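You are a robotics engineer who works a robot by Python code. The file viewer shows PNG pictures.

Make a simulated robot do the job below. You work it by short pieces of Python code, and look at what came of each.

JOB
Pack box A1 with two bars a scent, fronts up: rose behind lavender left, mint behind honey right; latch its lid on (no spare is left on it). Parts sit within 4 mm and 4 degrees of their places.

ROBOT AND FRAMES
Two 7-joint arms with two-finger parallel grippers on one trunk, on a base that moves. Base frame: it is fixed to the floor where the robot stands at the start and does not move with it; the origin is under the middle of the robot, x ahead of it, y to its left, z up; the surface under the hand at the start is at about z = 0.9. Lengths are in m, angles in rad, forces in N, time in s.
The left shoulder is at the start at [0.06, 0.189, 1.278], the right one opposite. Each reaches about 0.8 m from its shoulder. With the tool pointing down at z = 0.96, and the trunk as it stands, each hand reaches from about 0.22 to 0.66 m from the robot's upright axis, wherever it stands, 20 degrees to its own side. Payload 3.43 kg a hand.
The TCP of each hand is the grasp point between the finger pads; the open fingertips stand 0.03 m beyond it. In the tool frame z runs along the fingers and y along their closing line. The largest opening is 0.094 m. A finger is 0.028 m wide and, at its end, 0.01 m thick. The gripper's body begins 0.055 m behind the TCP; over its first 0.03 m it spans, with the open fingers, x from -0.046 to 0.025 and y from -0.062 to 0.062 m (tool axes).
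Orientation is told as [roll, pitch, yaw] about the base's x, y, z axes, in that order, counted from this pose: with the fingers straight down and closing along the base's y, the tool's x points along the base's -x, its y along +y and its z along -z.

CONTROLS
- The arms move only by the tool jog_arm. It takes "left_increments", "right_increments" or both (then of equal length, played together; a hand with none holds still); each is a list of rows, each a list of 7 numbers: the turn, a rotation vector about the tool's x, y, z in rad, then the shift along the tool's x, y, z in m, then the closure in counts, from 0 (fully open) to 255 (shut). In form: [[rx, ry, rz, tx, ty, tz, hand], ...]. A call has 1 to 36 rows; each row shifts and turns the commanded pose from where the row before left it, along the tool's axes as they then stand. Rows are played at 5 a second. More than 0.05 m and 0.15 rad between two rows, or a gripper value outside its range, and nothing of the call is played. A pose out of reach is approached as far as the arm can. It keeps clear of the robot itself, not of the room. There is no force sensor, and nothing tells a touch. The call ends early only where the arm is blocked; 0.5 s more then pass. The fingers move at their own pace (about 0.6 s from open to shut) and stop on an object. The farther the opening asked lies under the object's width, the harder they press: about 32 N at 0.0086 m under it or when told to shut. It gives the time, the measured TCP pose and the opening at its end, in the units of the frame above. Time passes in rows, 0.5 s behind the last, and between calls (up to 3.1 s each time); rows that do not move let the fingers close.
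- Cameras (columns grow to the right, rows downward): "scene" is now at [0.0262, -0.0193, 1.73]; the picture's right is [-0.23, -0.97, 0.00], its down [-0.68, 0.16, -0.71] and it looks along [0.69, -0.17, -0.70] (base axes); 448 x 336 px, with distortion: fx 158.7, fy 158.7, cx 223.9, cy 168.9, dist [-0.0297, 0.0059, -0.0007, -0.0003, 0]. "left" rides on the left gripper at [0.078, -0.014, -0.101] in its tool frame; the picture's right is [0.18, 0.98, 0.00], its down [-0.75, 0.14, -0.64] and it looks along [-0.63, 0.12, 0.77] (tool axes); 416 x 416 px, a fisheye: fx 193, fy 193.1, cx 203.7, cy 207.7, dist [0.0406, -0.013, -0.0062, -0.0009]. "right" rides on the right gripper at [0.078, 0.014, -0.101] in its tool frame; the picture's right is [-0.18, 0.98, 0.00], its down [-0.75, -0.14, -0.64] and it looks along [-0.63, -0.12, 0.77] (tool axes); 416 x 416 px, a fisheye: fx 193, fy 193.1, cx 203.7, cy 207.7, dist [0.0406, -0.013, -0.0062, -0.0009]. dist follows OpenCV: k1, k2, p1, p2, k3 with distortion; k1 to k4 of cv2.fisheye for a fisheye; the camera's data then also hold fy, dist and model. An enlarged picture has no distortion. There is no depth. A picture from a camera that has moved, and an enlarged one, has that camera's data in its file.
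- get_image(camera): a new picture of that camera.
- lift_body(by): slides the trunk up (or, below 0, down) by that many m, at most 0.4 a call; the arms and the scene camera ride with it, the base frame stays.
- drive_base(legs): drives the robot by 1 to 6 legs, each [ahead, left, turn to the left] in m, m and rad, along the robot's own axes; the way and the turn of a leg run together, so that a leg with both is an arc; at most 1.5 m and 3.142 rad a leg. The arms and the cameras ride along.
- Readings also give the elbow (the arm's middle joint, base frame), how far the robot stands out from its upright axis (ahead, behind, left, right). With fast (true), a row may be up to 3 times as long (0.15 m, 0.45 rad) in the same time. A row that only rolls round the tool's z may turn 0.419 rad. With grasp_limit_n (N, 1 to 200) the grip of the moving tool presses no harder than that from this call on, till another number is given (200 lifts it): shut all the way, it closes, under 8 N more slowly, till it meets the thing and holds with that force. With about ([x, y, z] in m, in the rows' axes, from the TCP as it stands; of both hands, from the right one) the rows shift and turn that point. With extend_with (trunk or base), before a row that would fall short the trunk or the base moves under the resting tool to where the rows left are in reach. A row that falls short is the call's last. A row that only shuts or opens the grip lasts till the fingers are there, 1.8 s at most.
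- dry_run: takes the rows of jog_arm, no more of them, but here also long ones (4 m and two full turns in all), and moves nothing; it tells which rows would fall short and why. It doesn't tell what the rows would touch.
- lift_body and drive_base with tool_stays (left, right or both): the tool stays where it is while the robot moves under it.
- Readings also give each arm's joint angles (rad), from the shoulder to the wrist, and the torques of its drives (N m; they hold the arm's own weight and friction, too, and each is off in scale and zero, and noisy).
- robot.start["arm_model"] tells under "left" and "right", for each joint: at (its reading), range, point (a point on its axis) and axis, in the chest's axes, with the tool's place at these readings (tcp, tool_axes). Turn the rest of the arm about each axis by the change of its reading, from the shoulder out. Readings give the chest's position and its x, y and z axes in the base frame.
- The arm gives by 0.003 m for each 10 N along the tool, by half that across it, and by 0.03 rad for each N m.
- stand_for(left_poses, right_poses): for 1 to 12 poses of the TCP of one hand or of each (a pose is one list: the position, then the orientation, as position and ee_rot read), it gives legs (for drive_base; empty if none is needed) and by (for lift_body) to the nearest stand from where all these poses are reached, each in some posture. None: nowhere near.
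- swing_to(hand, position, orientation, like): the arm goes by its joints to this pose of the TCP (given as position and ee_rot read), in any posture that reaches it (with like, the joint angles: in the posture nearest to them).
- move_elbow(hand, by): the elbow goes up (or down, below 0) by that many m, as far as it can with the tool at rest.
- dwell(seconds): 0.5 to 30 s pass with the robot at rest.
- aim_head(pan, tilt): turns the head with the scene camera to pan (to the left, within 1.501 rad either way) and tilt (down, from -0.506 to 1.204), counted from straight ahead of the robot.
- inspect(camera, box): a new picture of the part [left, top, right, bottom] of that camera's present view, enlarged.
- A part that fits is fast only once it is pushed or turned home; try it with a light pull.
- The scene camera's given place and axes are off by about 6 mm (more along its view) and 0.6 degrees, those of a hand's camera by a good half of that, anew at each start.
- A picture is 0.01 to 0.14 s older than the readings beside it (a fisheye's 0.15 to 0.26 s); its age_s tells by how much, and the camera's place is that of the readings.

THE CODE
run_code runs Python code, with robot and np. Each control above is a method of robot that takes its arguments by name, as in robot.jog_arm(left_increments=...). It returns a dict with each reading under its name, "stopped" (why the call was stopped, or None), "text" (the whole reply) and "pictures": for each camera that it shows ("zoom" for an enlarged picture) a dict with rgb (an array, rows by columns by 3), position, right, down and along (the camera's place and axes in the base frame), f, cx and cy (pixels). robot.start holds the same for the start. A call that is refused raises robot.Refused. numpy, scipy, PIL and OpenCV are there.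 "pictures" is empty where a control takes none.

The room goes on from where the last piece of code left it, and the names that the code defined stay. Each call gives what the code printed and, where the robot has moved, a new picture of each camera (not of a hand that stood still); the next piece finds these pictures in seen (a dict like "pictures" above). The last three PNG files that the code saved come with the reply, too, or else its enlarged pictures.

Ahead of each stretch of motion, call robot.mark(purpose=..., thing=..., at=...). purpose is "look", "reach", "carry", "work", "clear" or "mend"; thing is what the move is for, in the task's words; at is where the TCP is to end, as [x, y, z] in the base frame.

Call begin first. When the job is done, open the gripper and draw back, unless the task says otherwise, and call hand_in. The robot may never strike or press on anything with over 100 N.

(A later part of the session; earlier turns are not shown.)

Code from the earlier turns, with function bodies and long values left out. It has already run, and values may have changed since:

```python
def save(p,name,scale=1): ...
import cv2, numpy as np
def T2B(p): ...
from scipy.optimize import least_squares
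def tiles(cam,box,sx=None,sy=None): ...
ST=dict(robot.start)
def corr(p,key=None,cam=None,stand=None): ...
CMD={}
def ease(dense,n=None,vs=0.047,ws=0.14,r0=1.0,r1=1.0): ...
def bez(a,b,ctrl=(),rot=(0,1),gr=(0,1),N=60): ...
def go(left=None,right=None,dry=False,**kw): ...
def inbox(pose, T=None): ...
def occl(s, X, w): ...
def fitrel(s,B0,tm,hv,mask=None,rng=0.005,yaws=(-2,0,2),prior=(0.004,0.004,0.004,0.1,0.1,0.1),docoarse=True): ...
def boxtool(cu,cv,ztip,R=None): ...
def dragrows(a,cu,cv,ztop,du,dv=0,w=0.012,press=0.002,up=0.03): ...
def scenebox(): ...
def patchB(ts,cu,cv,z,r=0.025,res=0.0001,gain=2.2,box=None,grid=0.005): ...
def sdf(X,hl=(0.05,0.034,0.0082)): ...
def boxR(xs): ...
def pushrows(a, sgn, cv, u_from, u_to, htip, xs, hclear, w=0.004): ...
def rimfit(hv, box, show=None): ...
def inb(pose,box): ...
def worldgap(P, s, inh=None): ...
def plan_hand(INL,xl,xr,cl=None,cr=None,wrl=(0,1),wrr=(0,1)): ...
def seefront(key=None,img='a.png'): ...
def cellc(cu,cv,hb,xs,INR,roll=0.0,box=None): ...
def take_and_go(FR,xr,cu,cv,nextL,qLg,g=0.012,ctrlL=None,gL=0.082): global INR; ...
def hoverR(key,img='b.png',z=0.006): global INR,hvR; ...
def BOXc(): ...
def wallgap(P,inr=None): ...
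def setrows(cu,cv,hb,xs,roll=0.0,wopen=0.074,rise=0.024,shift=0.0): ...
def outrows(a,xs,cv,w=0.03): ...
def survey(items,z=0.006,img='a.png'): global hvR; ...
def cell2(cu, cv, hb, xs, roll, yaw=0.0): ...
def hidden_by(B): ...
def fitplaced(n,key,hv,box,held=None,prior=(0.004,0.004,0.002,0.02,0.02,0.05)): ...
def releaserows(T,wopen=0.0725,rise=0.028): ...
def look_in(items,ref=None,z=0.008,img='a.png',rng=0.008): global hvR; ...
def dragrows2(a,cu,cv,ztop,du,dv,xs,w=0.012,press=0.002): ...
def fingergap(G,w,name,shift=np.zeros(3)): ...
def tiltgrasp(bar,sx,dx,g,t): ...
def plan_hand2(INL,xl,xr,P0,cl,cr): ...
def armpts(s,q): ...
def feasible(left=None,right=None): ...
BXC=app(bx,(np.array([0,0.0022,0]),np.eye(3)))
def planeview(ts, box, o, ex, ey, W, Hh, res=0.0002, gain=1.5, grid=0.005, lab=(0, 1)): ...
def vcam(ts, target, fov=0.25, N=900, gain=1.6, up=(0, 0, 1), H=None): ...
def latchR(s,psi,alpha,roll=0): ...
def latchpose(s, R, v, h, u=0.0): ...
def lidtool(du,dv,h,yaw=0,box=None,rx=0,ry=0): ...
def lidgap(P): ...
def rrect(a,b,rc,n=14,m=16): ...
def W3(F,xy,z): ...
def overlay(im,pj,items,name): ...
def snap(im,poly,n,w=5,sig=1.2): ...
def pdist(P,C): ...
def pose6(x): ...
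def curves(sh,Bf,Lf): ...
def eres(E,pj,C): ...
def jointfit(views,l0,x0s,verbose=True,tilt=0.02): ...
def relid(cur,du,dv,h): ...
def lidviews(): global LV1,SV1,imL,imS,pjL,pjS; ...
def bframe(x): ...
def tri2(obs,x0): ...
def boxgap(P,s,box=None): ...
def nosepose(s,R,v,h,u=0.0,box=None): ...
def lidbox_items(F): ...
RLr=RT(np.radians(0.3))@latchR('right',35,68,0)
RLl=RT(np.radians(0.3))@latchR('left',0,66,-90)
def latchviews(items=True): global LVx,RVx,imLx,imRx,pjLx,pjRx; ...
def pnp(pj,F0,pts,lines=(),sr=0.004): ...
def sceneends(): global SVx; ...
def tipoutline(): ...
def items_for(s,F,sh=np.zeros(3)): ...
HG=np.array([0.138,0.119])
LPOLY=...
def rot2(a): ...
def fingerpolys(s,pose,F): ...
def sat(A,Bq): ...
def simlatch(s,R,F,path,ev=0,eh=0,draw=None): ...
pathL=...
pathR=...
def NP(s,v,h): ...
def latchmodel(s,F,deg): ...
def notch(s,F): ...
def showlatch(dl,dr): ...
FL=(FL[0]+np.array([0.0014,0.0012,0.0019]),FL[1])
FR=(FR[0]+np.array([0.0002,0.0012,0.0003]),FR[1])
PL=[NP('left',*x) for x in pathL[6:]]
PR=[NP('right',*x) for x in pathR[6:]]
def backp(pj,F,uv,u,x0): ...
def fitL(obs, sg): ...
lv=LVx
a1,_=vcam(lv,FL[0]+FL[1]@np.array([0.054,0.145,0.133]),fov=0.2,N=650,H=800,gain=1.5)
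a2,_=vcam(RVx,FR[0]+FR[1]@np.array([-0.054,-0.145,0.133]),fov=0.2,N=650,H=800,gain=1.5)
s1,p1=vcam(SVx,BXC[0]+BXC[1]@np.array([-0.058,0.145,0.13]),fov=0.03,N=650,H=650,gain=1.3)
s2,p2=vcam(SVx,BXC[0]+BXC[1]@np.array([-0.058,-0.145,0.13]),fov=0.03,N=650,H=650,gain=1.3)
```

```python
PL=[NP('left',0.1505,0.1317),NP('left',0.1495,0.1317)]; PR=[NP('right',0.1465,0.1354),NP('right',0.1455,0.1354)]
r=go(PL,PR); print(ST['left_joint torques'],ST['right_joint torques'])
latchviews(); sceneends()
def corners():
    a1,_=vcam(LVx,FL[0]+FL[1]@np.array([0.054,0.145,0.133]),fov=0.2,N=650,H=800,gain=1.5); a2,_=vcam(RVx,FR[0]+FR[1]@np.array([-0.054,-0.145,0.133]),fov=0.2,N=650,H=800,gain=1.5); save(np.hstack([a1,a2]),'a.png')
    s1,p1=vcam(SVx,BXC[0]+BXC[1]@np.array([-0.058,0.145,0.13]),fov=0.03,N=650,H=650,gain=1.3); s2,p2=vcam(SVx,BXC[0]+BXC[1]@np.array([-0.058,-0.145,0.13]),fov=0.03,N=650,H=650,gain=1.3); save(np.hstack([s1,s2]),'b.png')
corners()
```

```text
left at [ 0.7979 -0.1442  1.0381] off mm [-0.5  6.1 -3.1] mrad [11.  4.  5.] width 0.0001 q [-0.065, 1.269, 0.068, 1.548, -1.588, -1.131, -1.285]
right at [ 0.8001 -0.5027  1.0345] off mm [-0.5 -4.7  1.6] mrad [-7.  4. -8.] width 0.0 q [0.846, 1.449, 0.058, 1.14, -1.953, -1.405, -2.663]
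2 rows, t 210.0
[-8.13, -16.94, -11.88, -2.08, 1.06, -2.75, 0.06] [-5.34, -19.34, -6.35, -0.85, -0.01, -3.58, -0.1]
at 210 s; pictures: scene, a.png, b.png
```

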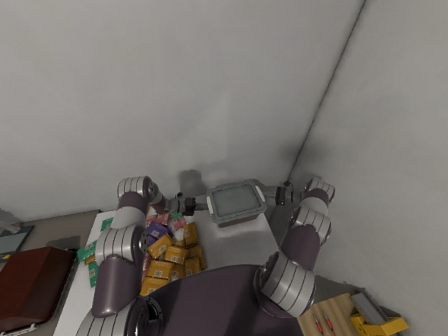

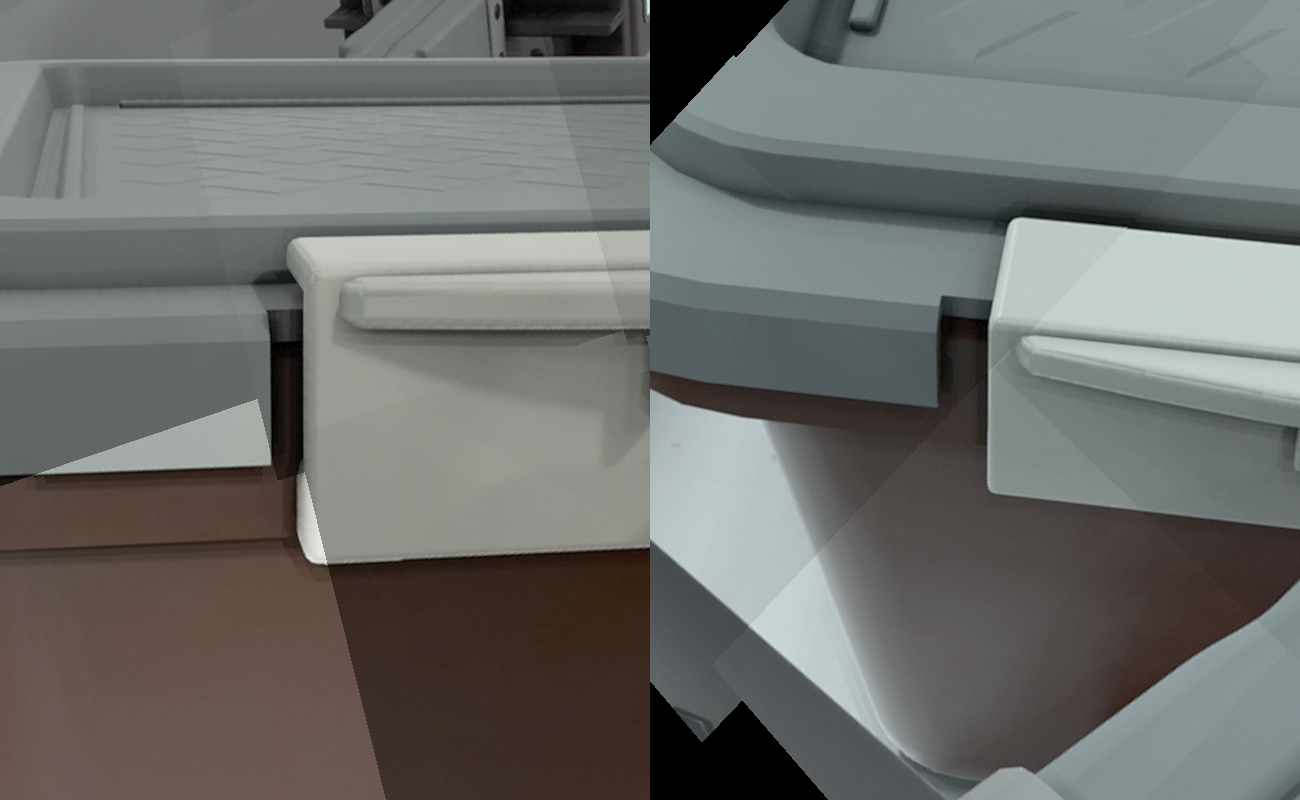

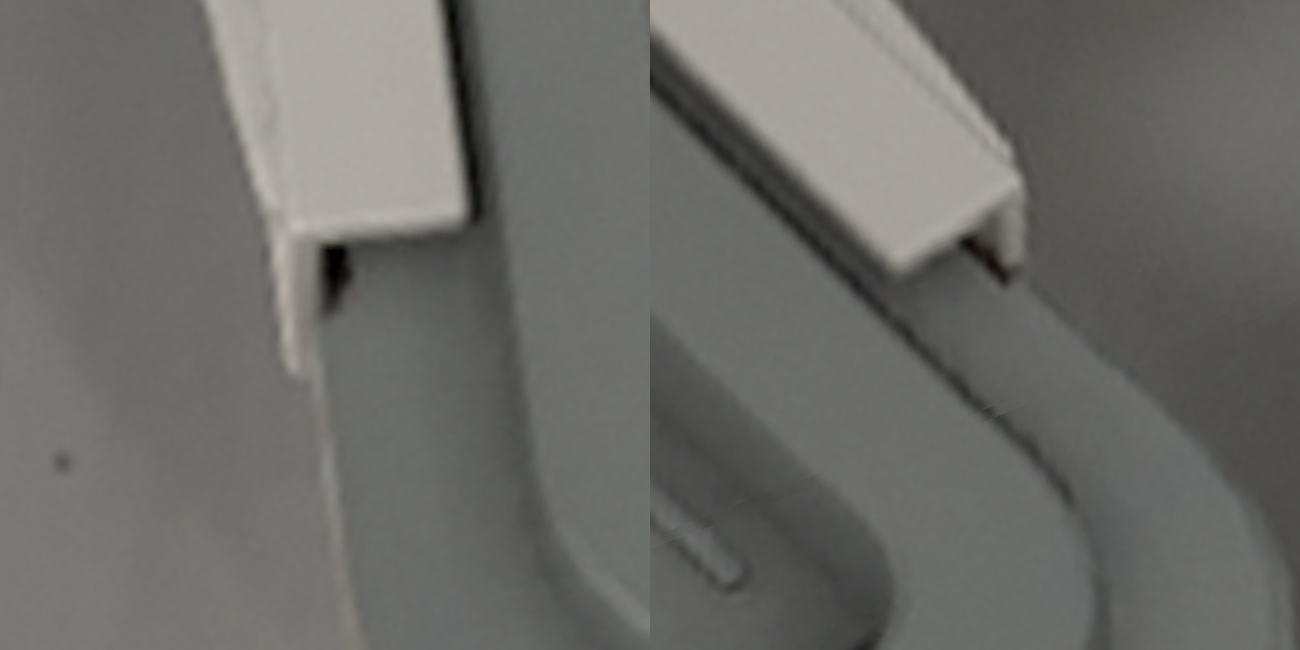

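```python
PL=[NP('left',*x) for x in ((0.1545,0.1295),(0.163,0.128),(0.176,0.130),(0.186,0.136))]; PR=[NP('right',*x) for x in ((0.1505,0.133),(0.159,0.1315),(0.171,0.134),(0.180,0.140))]
robot.mark(purpose='clear',thing='latches of box A1',at=T2B(PR[-1][0]).tolist())
r=go(PL,PR); print(ST['left_joint torques'],ST['right_joint torques'])
latchviews(); sceneends(); corners()
save(np.vstack([imLx[100:600],imRx[150:650]]),'c.png')
```

```text
left at [ 0.7946 -0.1109  1.0454] off mm [-2.2  3.  -0.1] mrad [-1.  3.  2.] width 0.0001 q [0.017, 1.248, 0.077, 1.564, -1.662, -1.161, -1.295]
right at [ 0.8014 -0.5345  1.0376] off mm [-0.6 -2.1  0.1] mrad [ 3.  1. -0.] width 0.0 q [0.885, 1.546, -0.007, 0.977, -2.002, -1.485, -2.55]
4 rows, t 211.3
[-0.36, -13.27, -9.19, -1.14, 0.07, -0.85, 0.04] [-0.93, -20.03, -8.04, -4.42, 0.52, -0.88, -0.09]
at 211 s; pictures: scene, right, left, a.png, b.png, c.png
```

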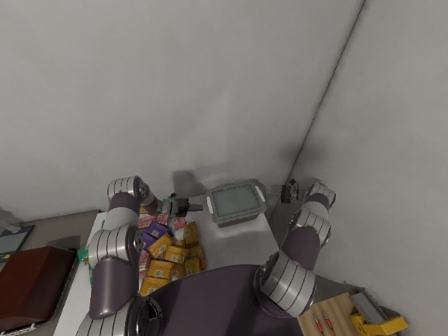

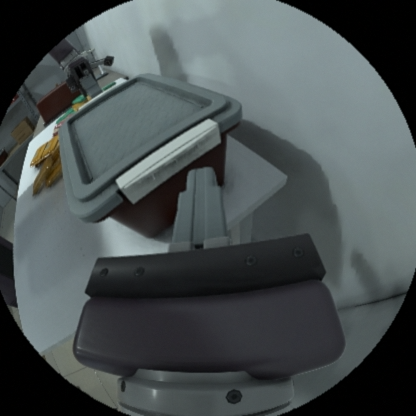

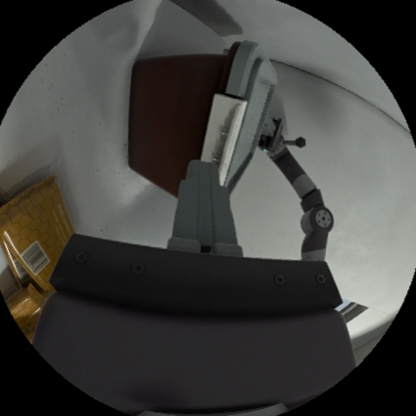

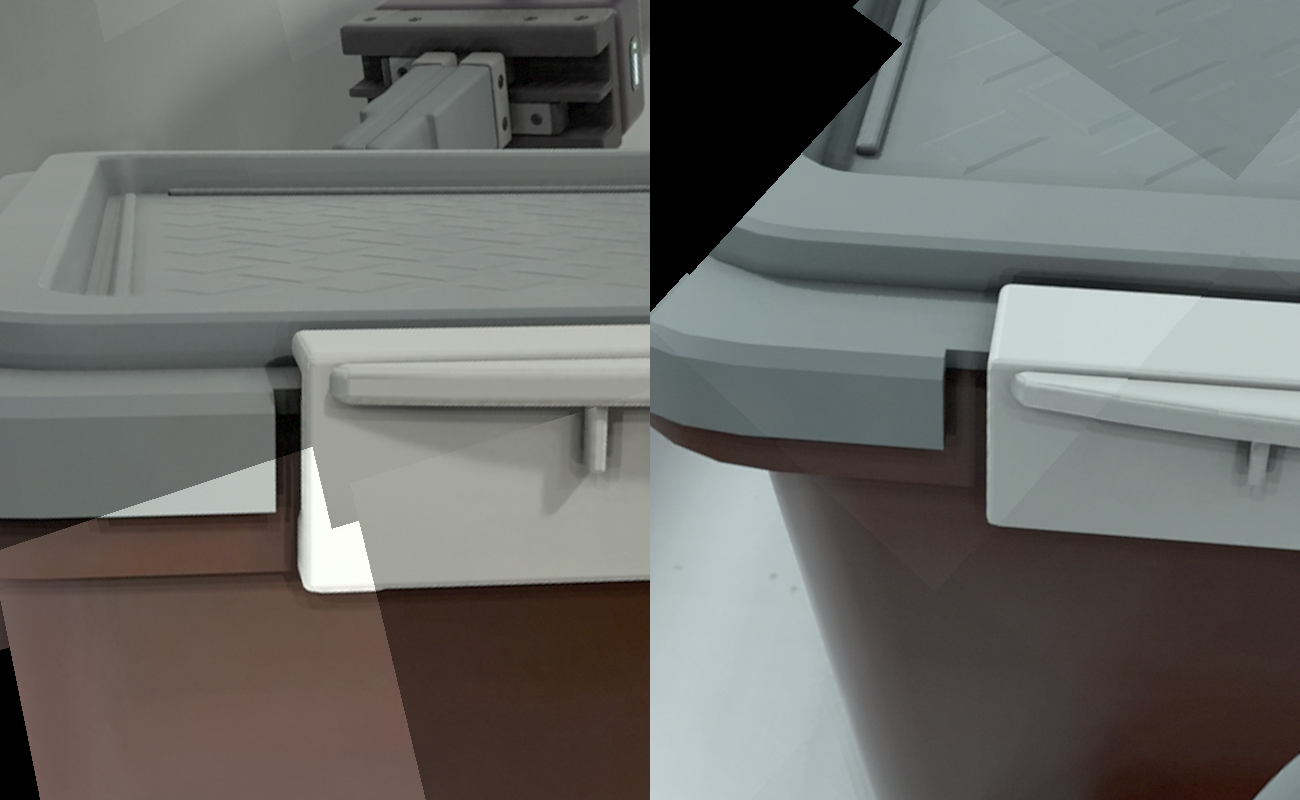

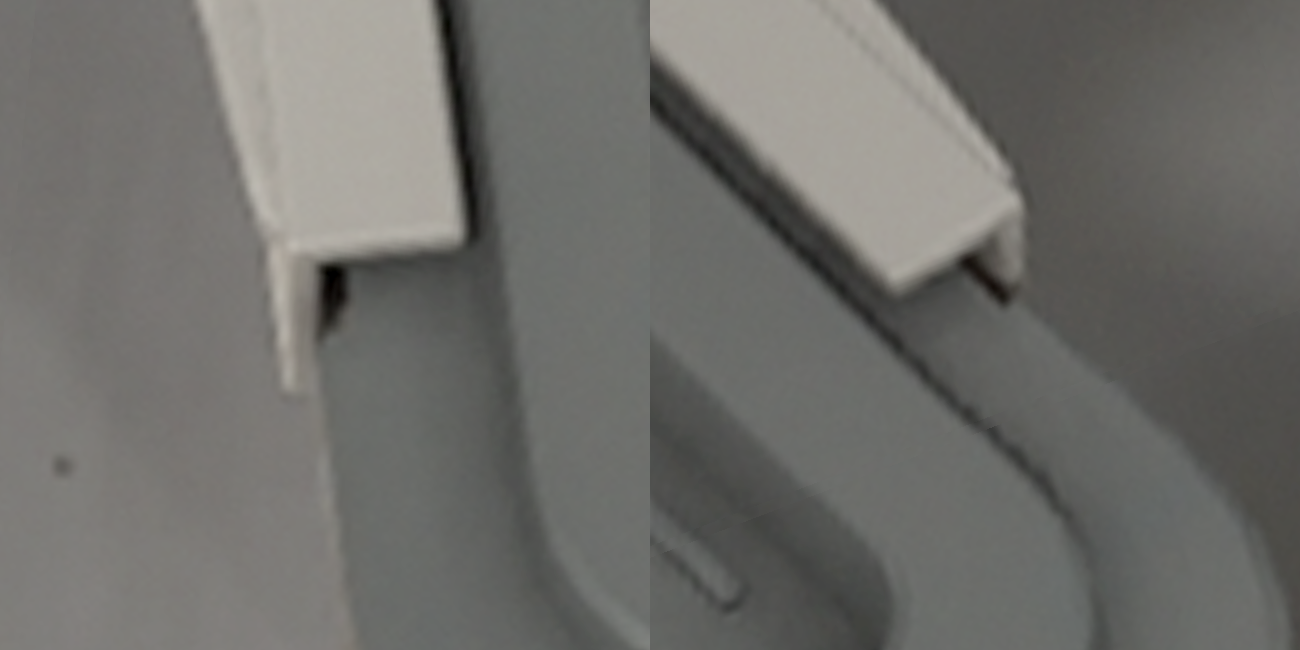

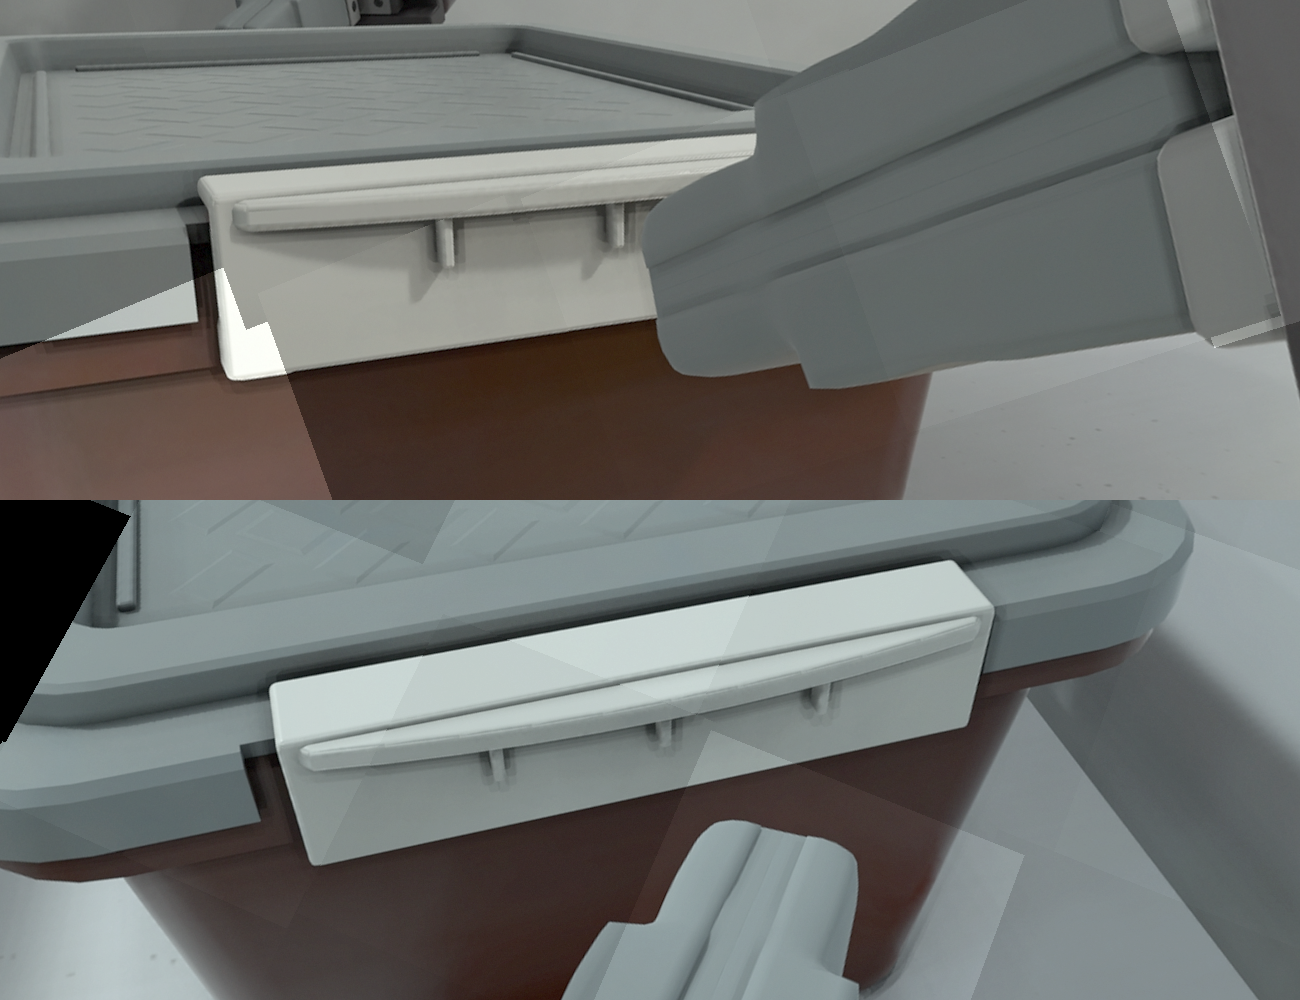

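```python
pl,Rl_,_=CMD['left']; pr,Rr_,_=CMD['right']
eL=(np.array([0.73,-0.02,1.16]),Rl_,0); eR=(np.array([0.72,-0.545,1.16]),Rr_,0)
PL=ease(bez(CMD['left'],eL,ctrl=[pl+np.array([-0.005,0.04,0.05])],gr=(0.2,0.9)),6,r0=1.5,r1=2)
PR=ease(bez(CMD['right'],eR,ctrl=[pr+np.array([-0.02,-0.015,0.07])],gr=(0.35,0.95)),6,r0=1.5,r1=2)
gl,gr_=boxgap(PL,'left',FL),boxgap(PR,'right',FR); print(gl,gr_)
if min(g[0] for g in gl+gr_)>=20 and min(g[1] for g in gl+gr_)>=40 and feasible(PL,PR):
    robot.mark(purpose='clear',thing='box A1',at=T2B(eR[0]).tolist())
    r=go(PL,PR)
    SVe=[corr(p,cam='scene',stand=1) for p in tiles('scene',[196,170,280,236],28,33)]
    im,pj=vcam(SVe,BXC[0]+np.array([0,0,0.12]),fov=0.23,N=1100,H=850,gain=1.3); save(im,'a.png')
    save(robot.get_image(camera='scene')['pictures']['scene'],'b.png',2.5)
```

```text
[(35, 70), (66, 91), (99, 104), (129, 116), (151, 129), (159, 135)] [(26, 49), (44, 44), (55, 40), (73, 38), (89, 38), (96, 38)]
at 211 s; pictures: none, as the robot has not moved
```

```python
eR=(np.array([0.67,-0.50,1.16]),Rr_,0)
PR=ease(bez(CMD['right'],eR,ctrl=[pr+np.array([-0.025,0.0,0.085])],gr=(0.35,0.95)),6,r0=1.5,r1=2)
gl,gr_=boxgap(PL,'left',FL),boxgap(PR,'right',FR); print(gl,gr_)
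if min(g[0] for g in gl+gr_)>=20 and min(g[1] for g in gl+gr_)>=45 and feasible(PL,PR):
    robot.mark(purpose='clear',thing='box A1',at=T2B(eR[0]).tolist())
    r=go(PL,PR)
    SVe=[corr(p,cam='scene',stand=1) for p in tiles('scene',[196,170,280,236],28,33)]
    im,pj=vcam(SVe,BXC[0]+np.array([0,0,0.12]),fov=0.23,N=1100,H=850,gain=1.3); save(im,'a.png')
    save(robot.get_image(camera='scene')['pictures']['scene'],'b.png',2.5)
```

```text
[(35, 70), (66, 91), (99, 104), (129, 116), (151, 129), (159, 135)] [(24, 51), (38, 54), (53, 62), (75, 72), (95, 80), (97, 83)]
6 rows: every row is in reach
left at [ 0.7296 -0.0165  1.1601] off mm [-0.4  3.5  0.1] mrad [-5. -2.  2.] width 0.0942 q [0.284, 0.86, 0.129, 1.937, -1.899, -1.216, -1.353]
right at [ 0.6693 -0.5016  1.1615] off mm [-0.7 -1.6  1.5] mrad [ 5. -2. -1.] width 0.094 q [1.089, 0.916, 0.216, 1.686, -2.15, -1.426, -2.859]
6 rows, t 213.6
at 214 s; pictures: scene, right, left, a.png, b.png
```

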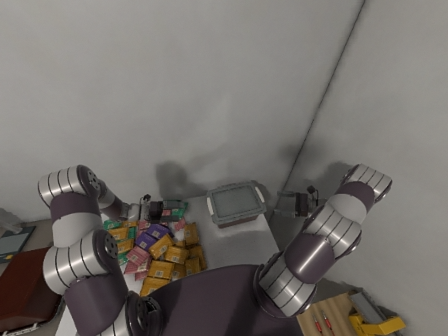

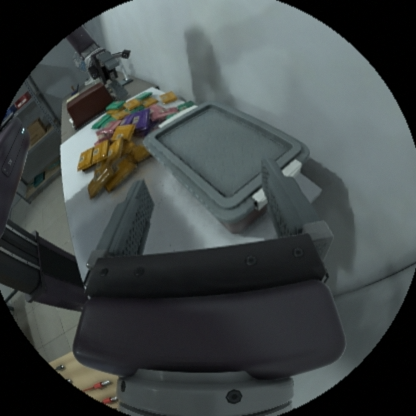

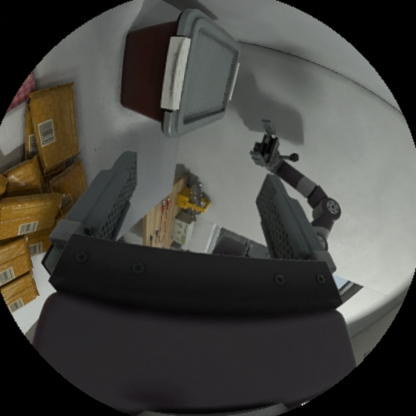

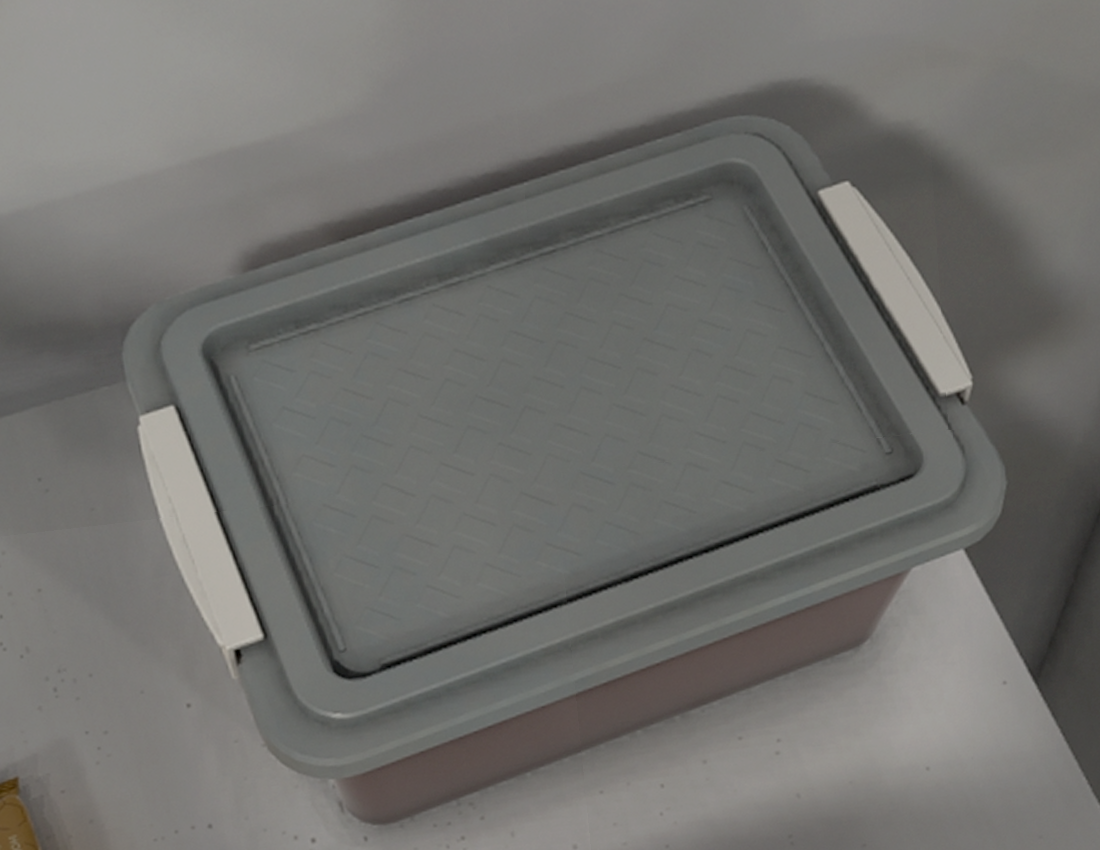

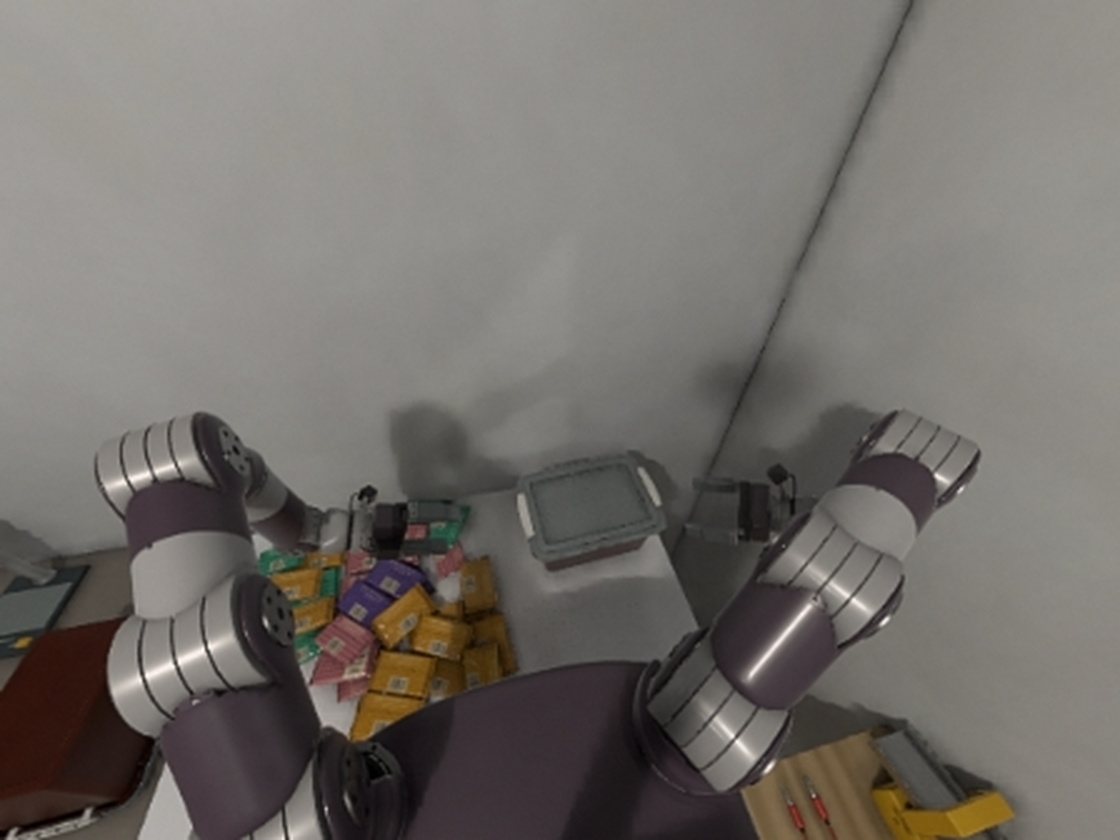

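Request:
hand_in()

```text
Handed in.
```

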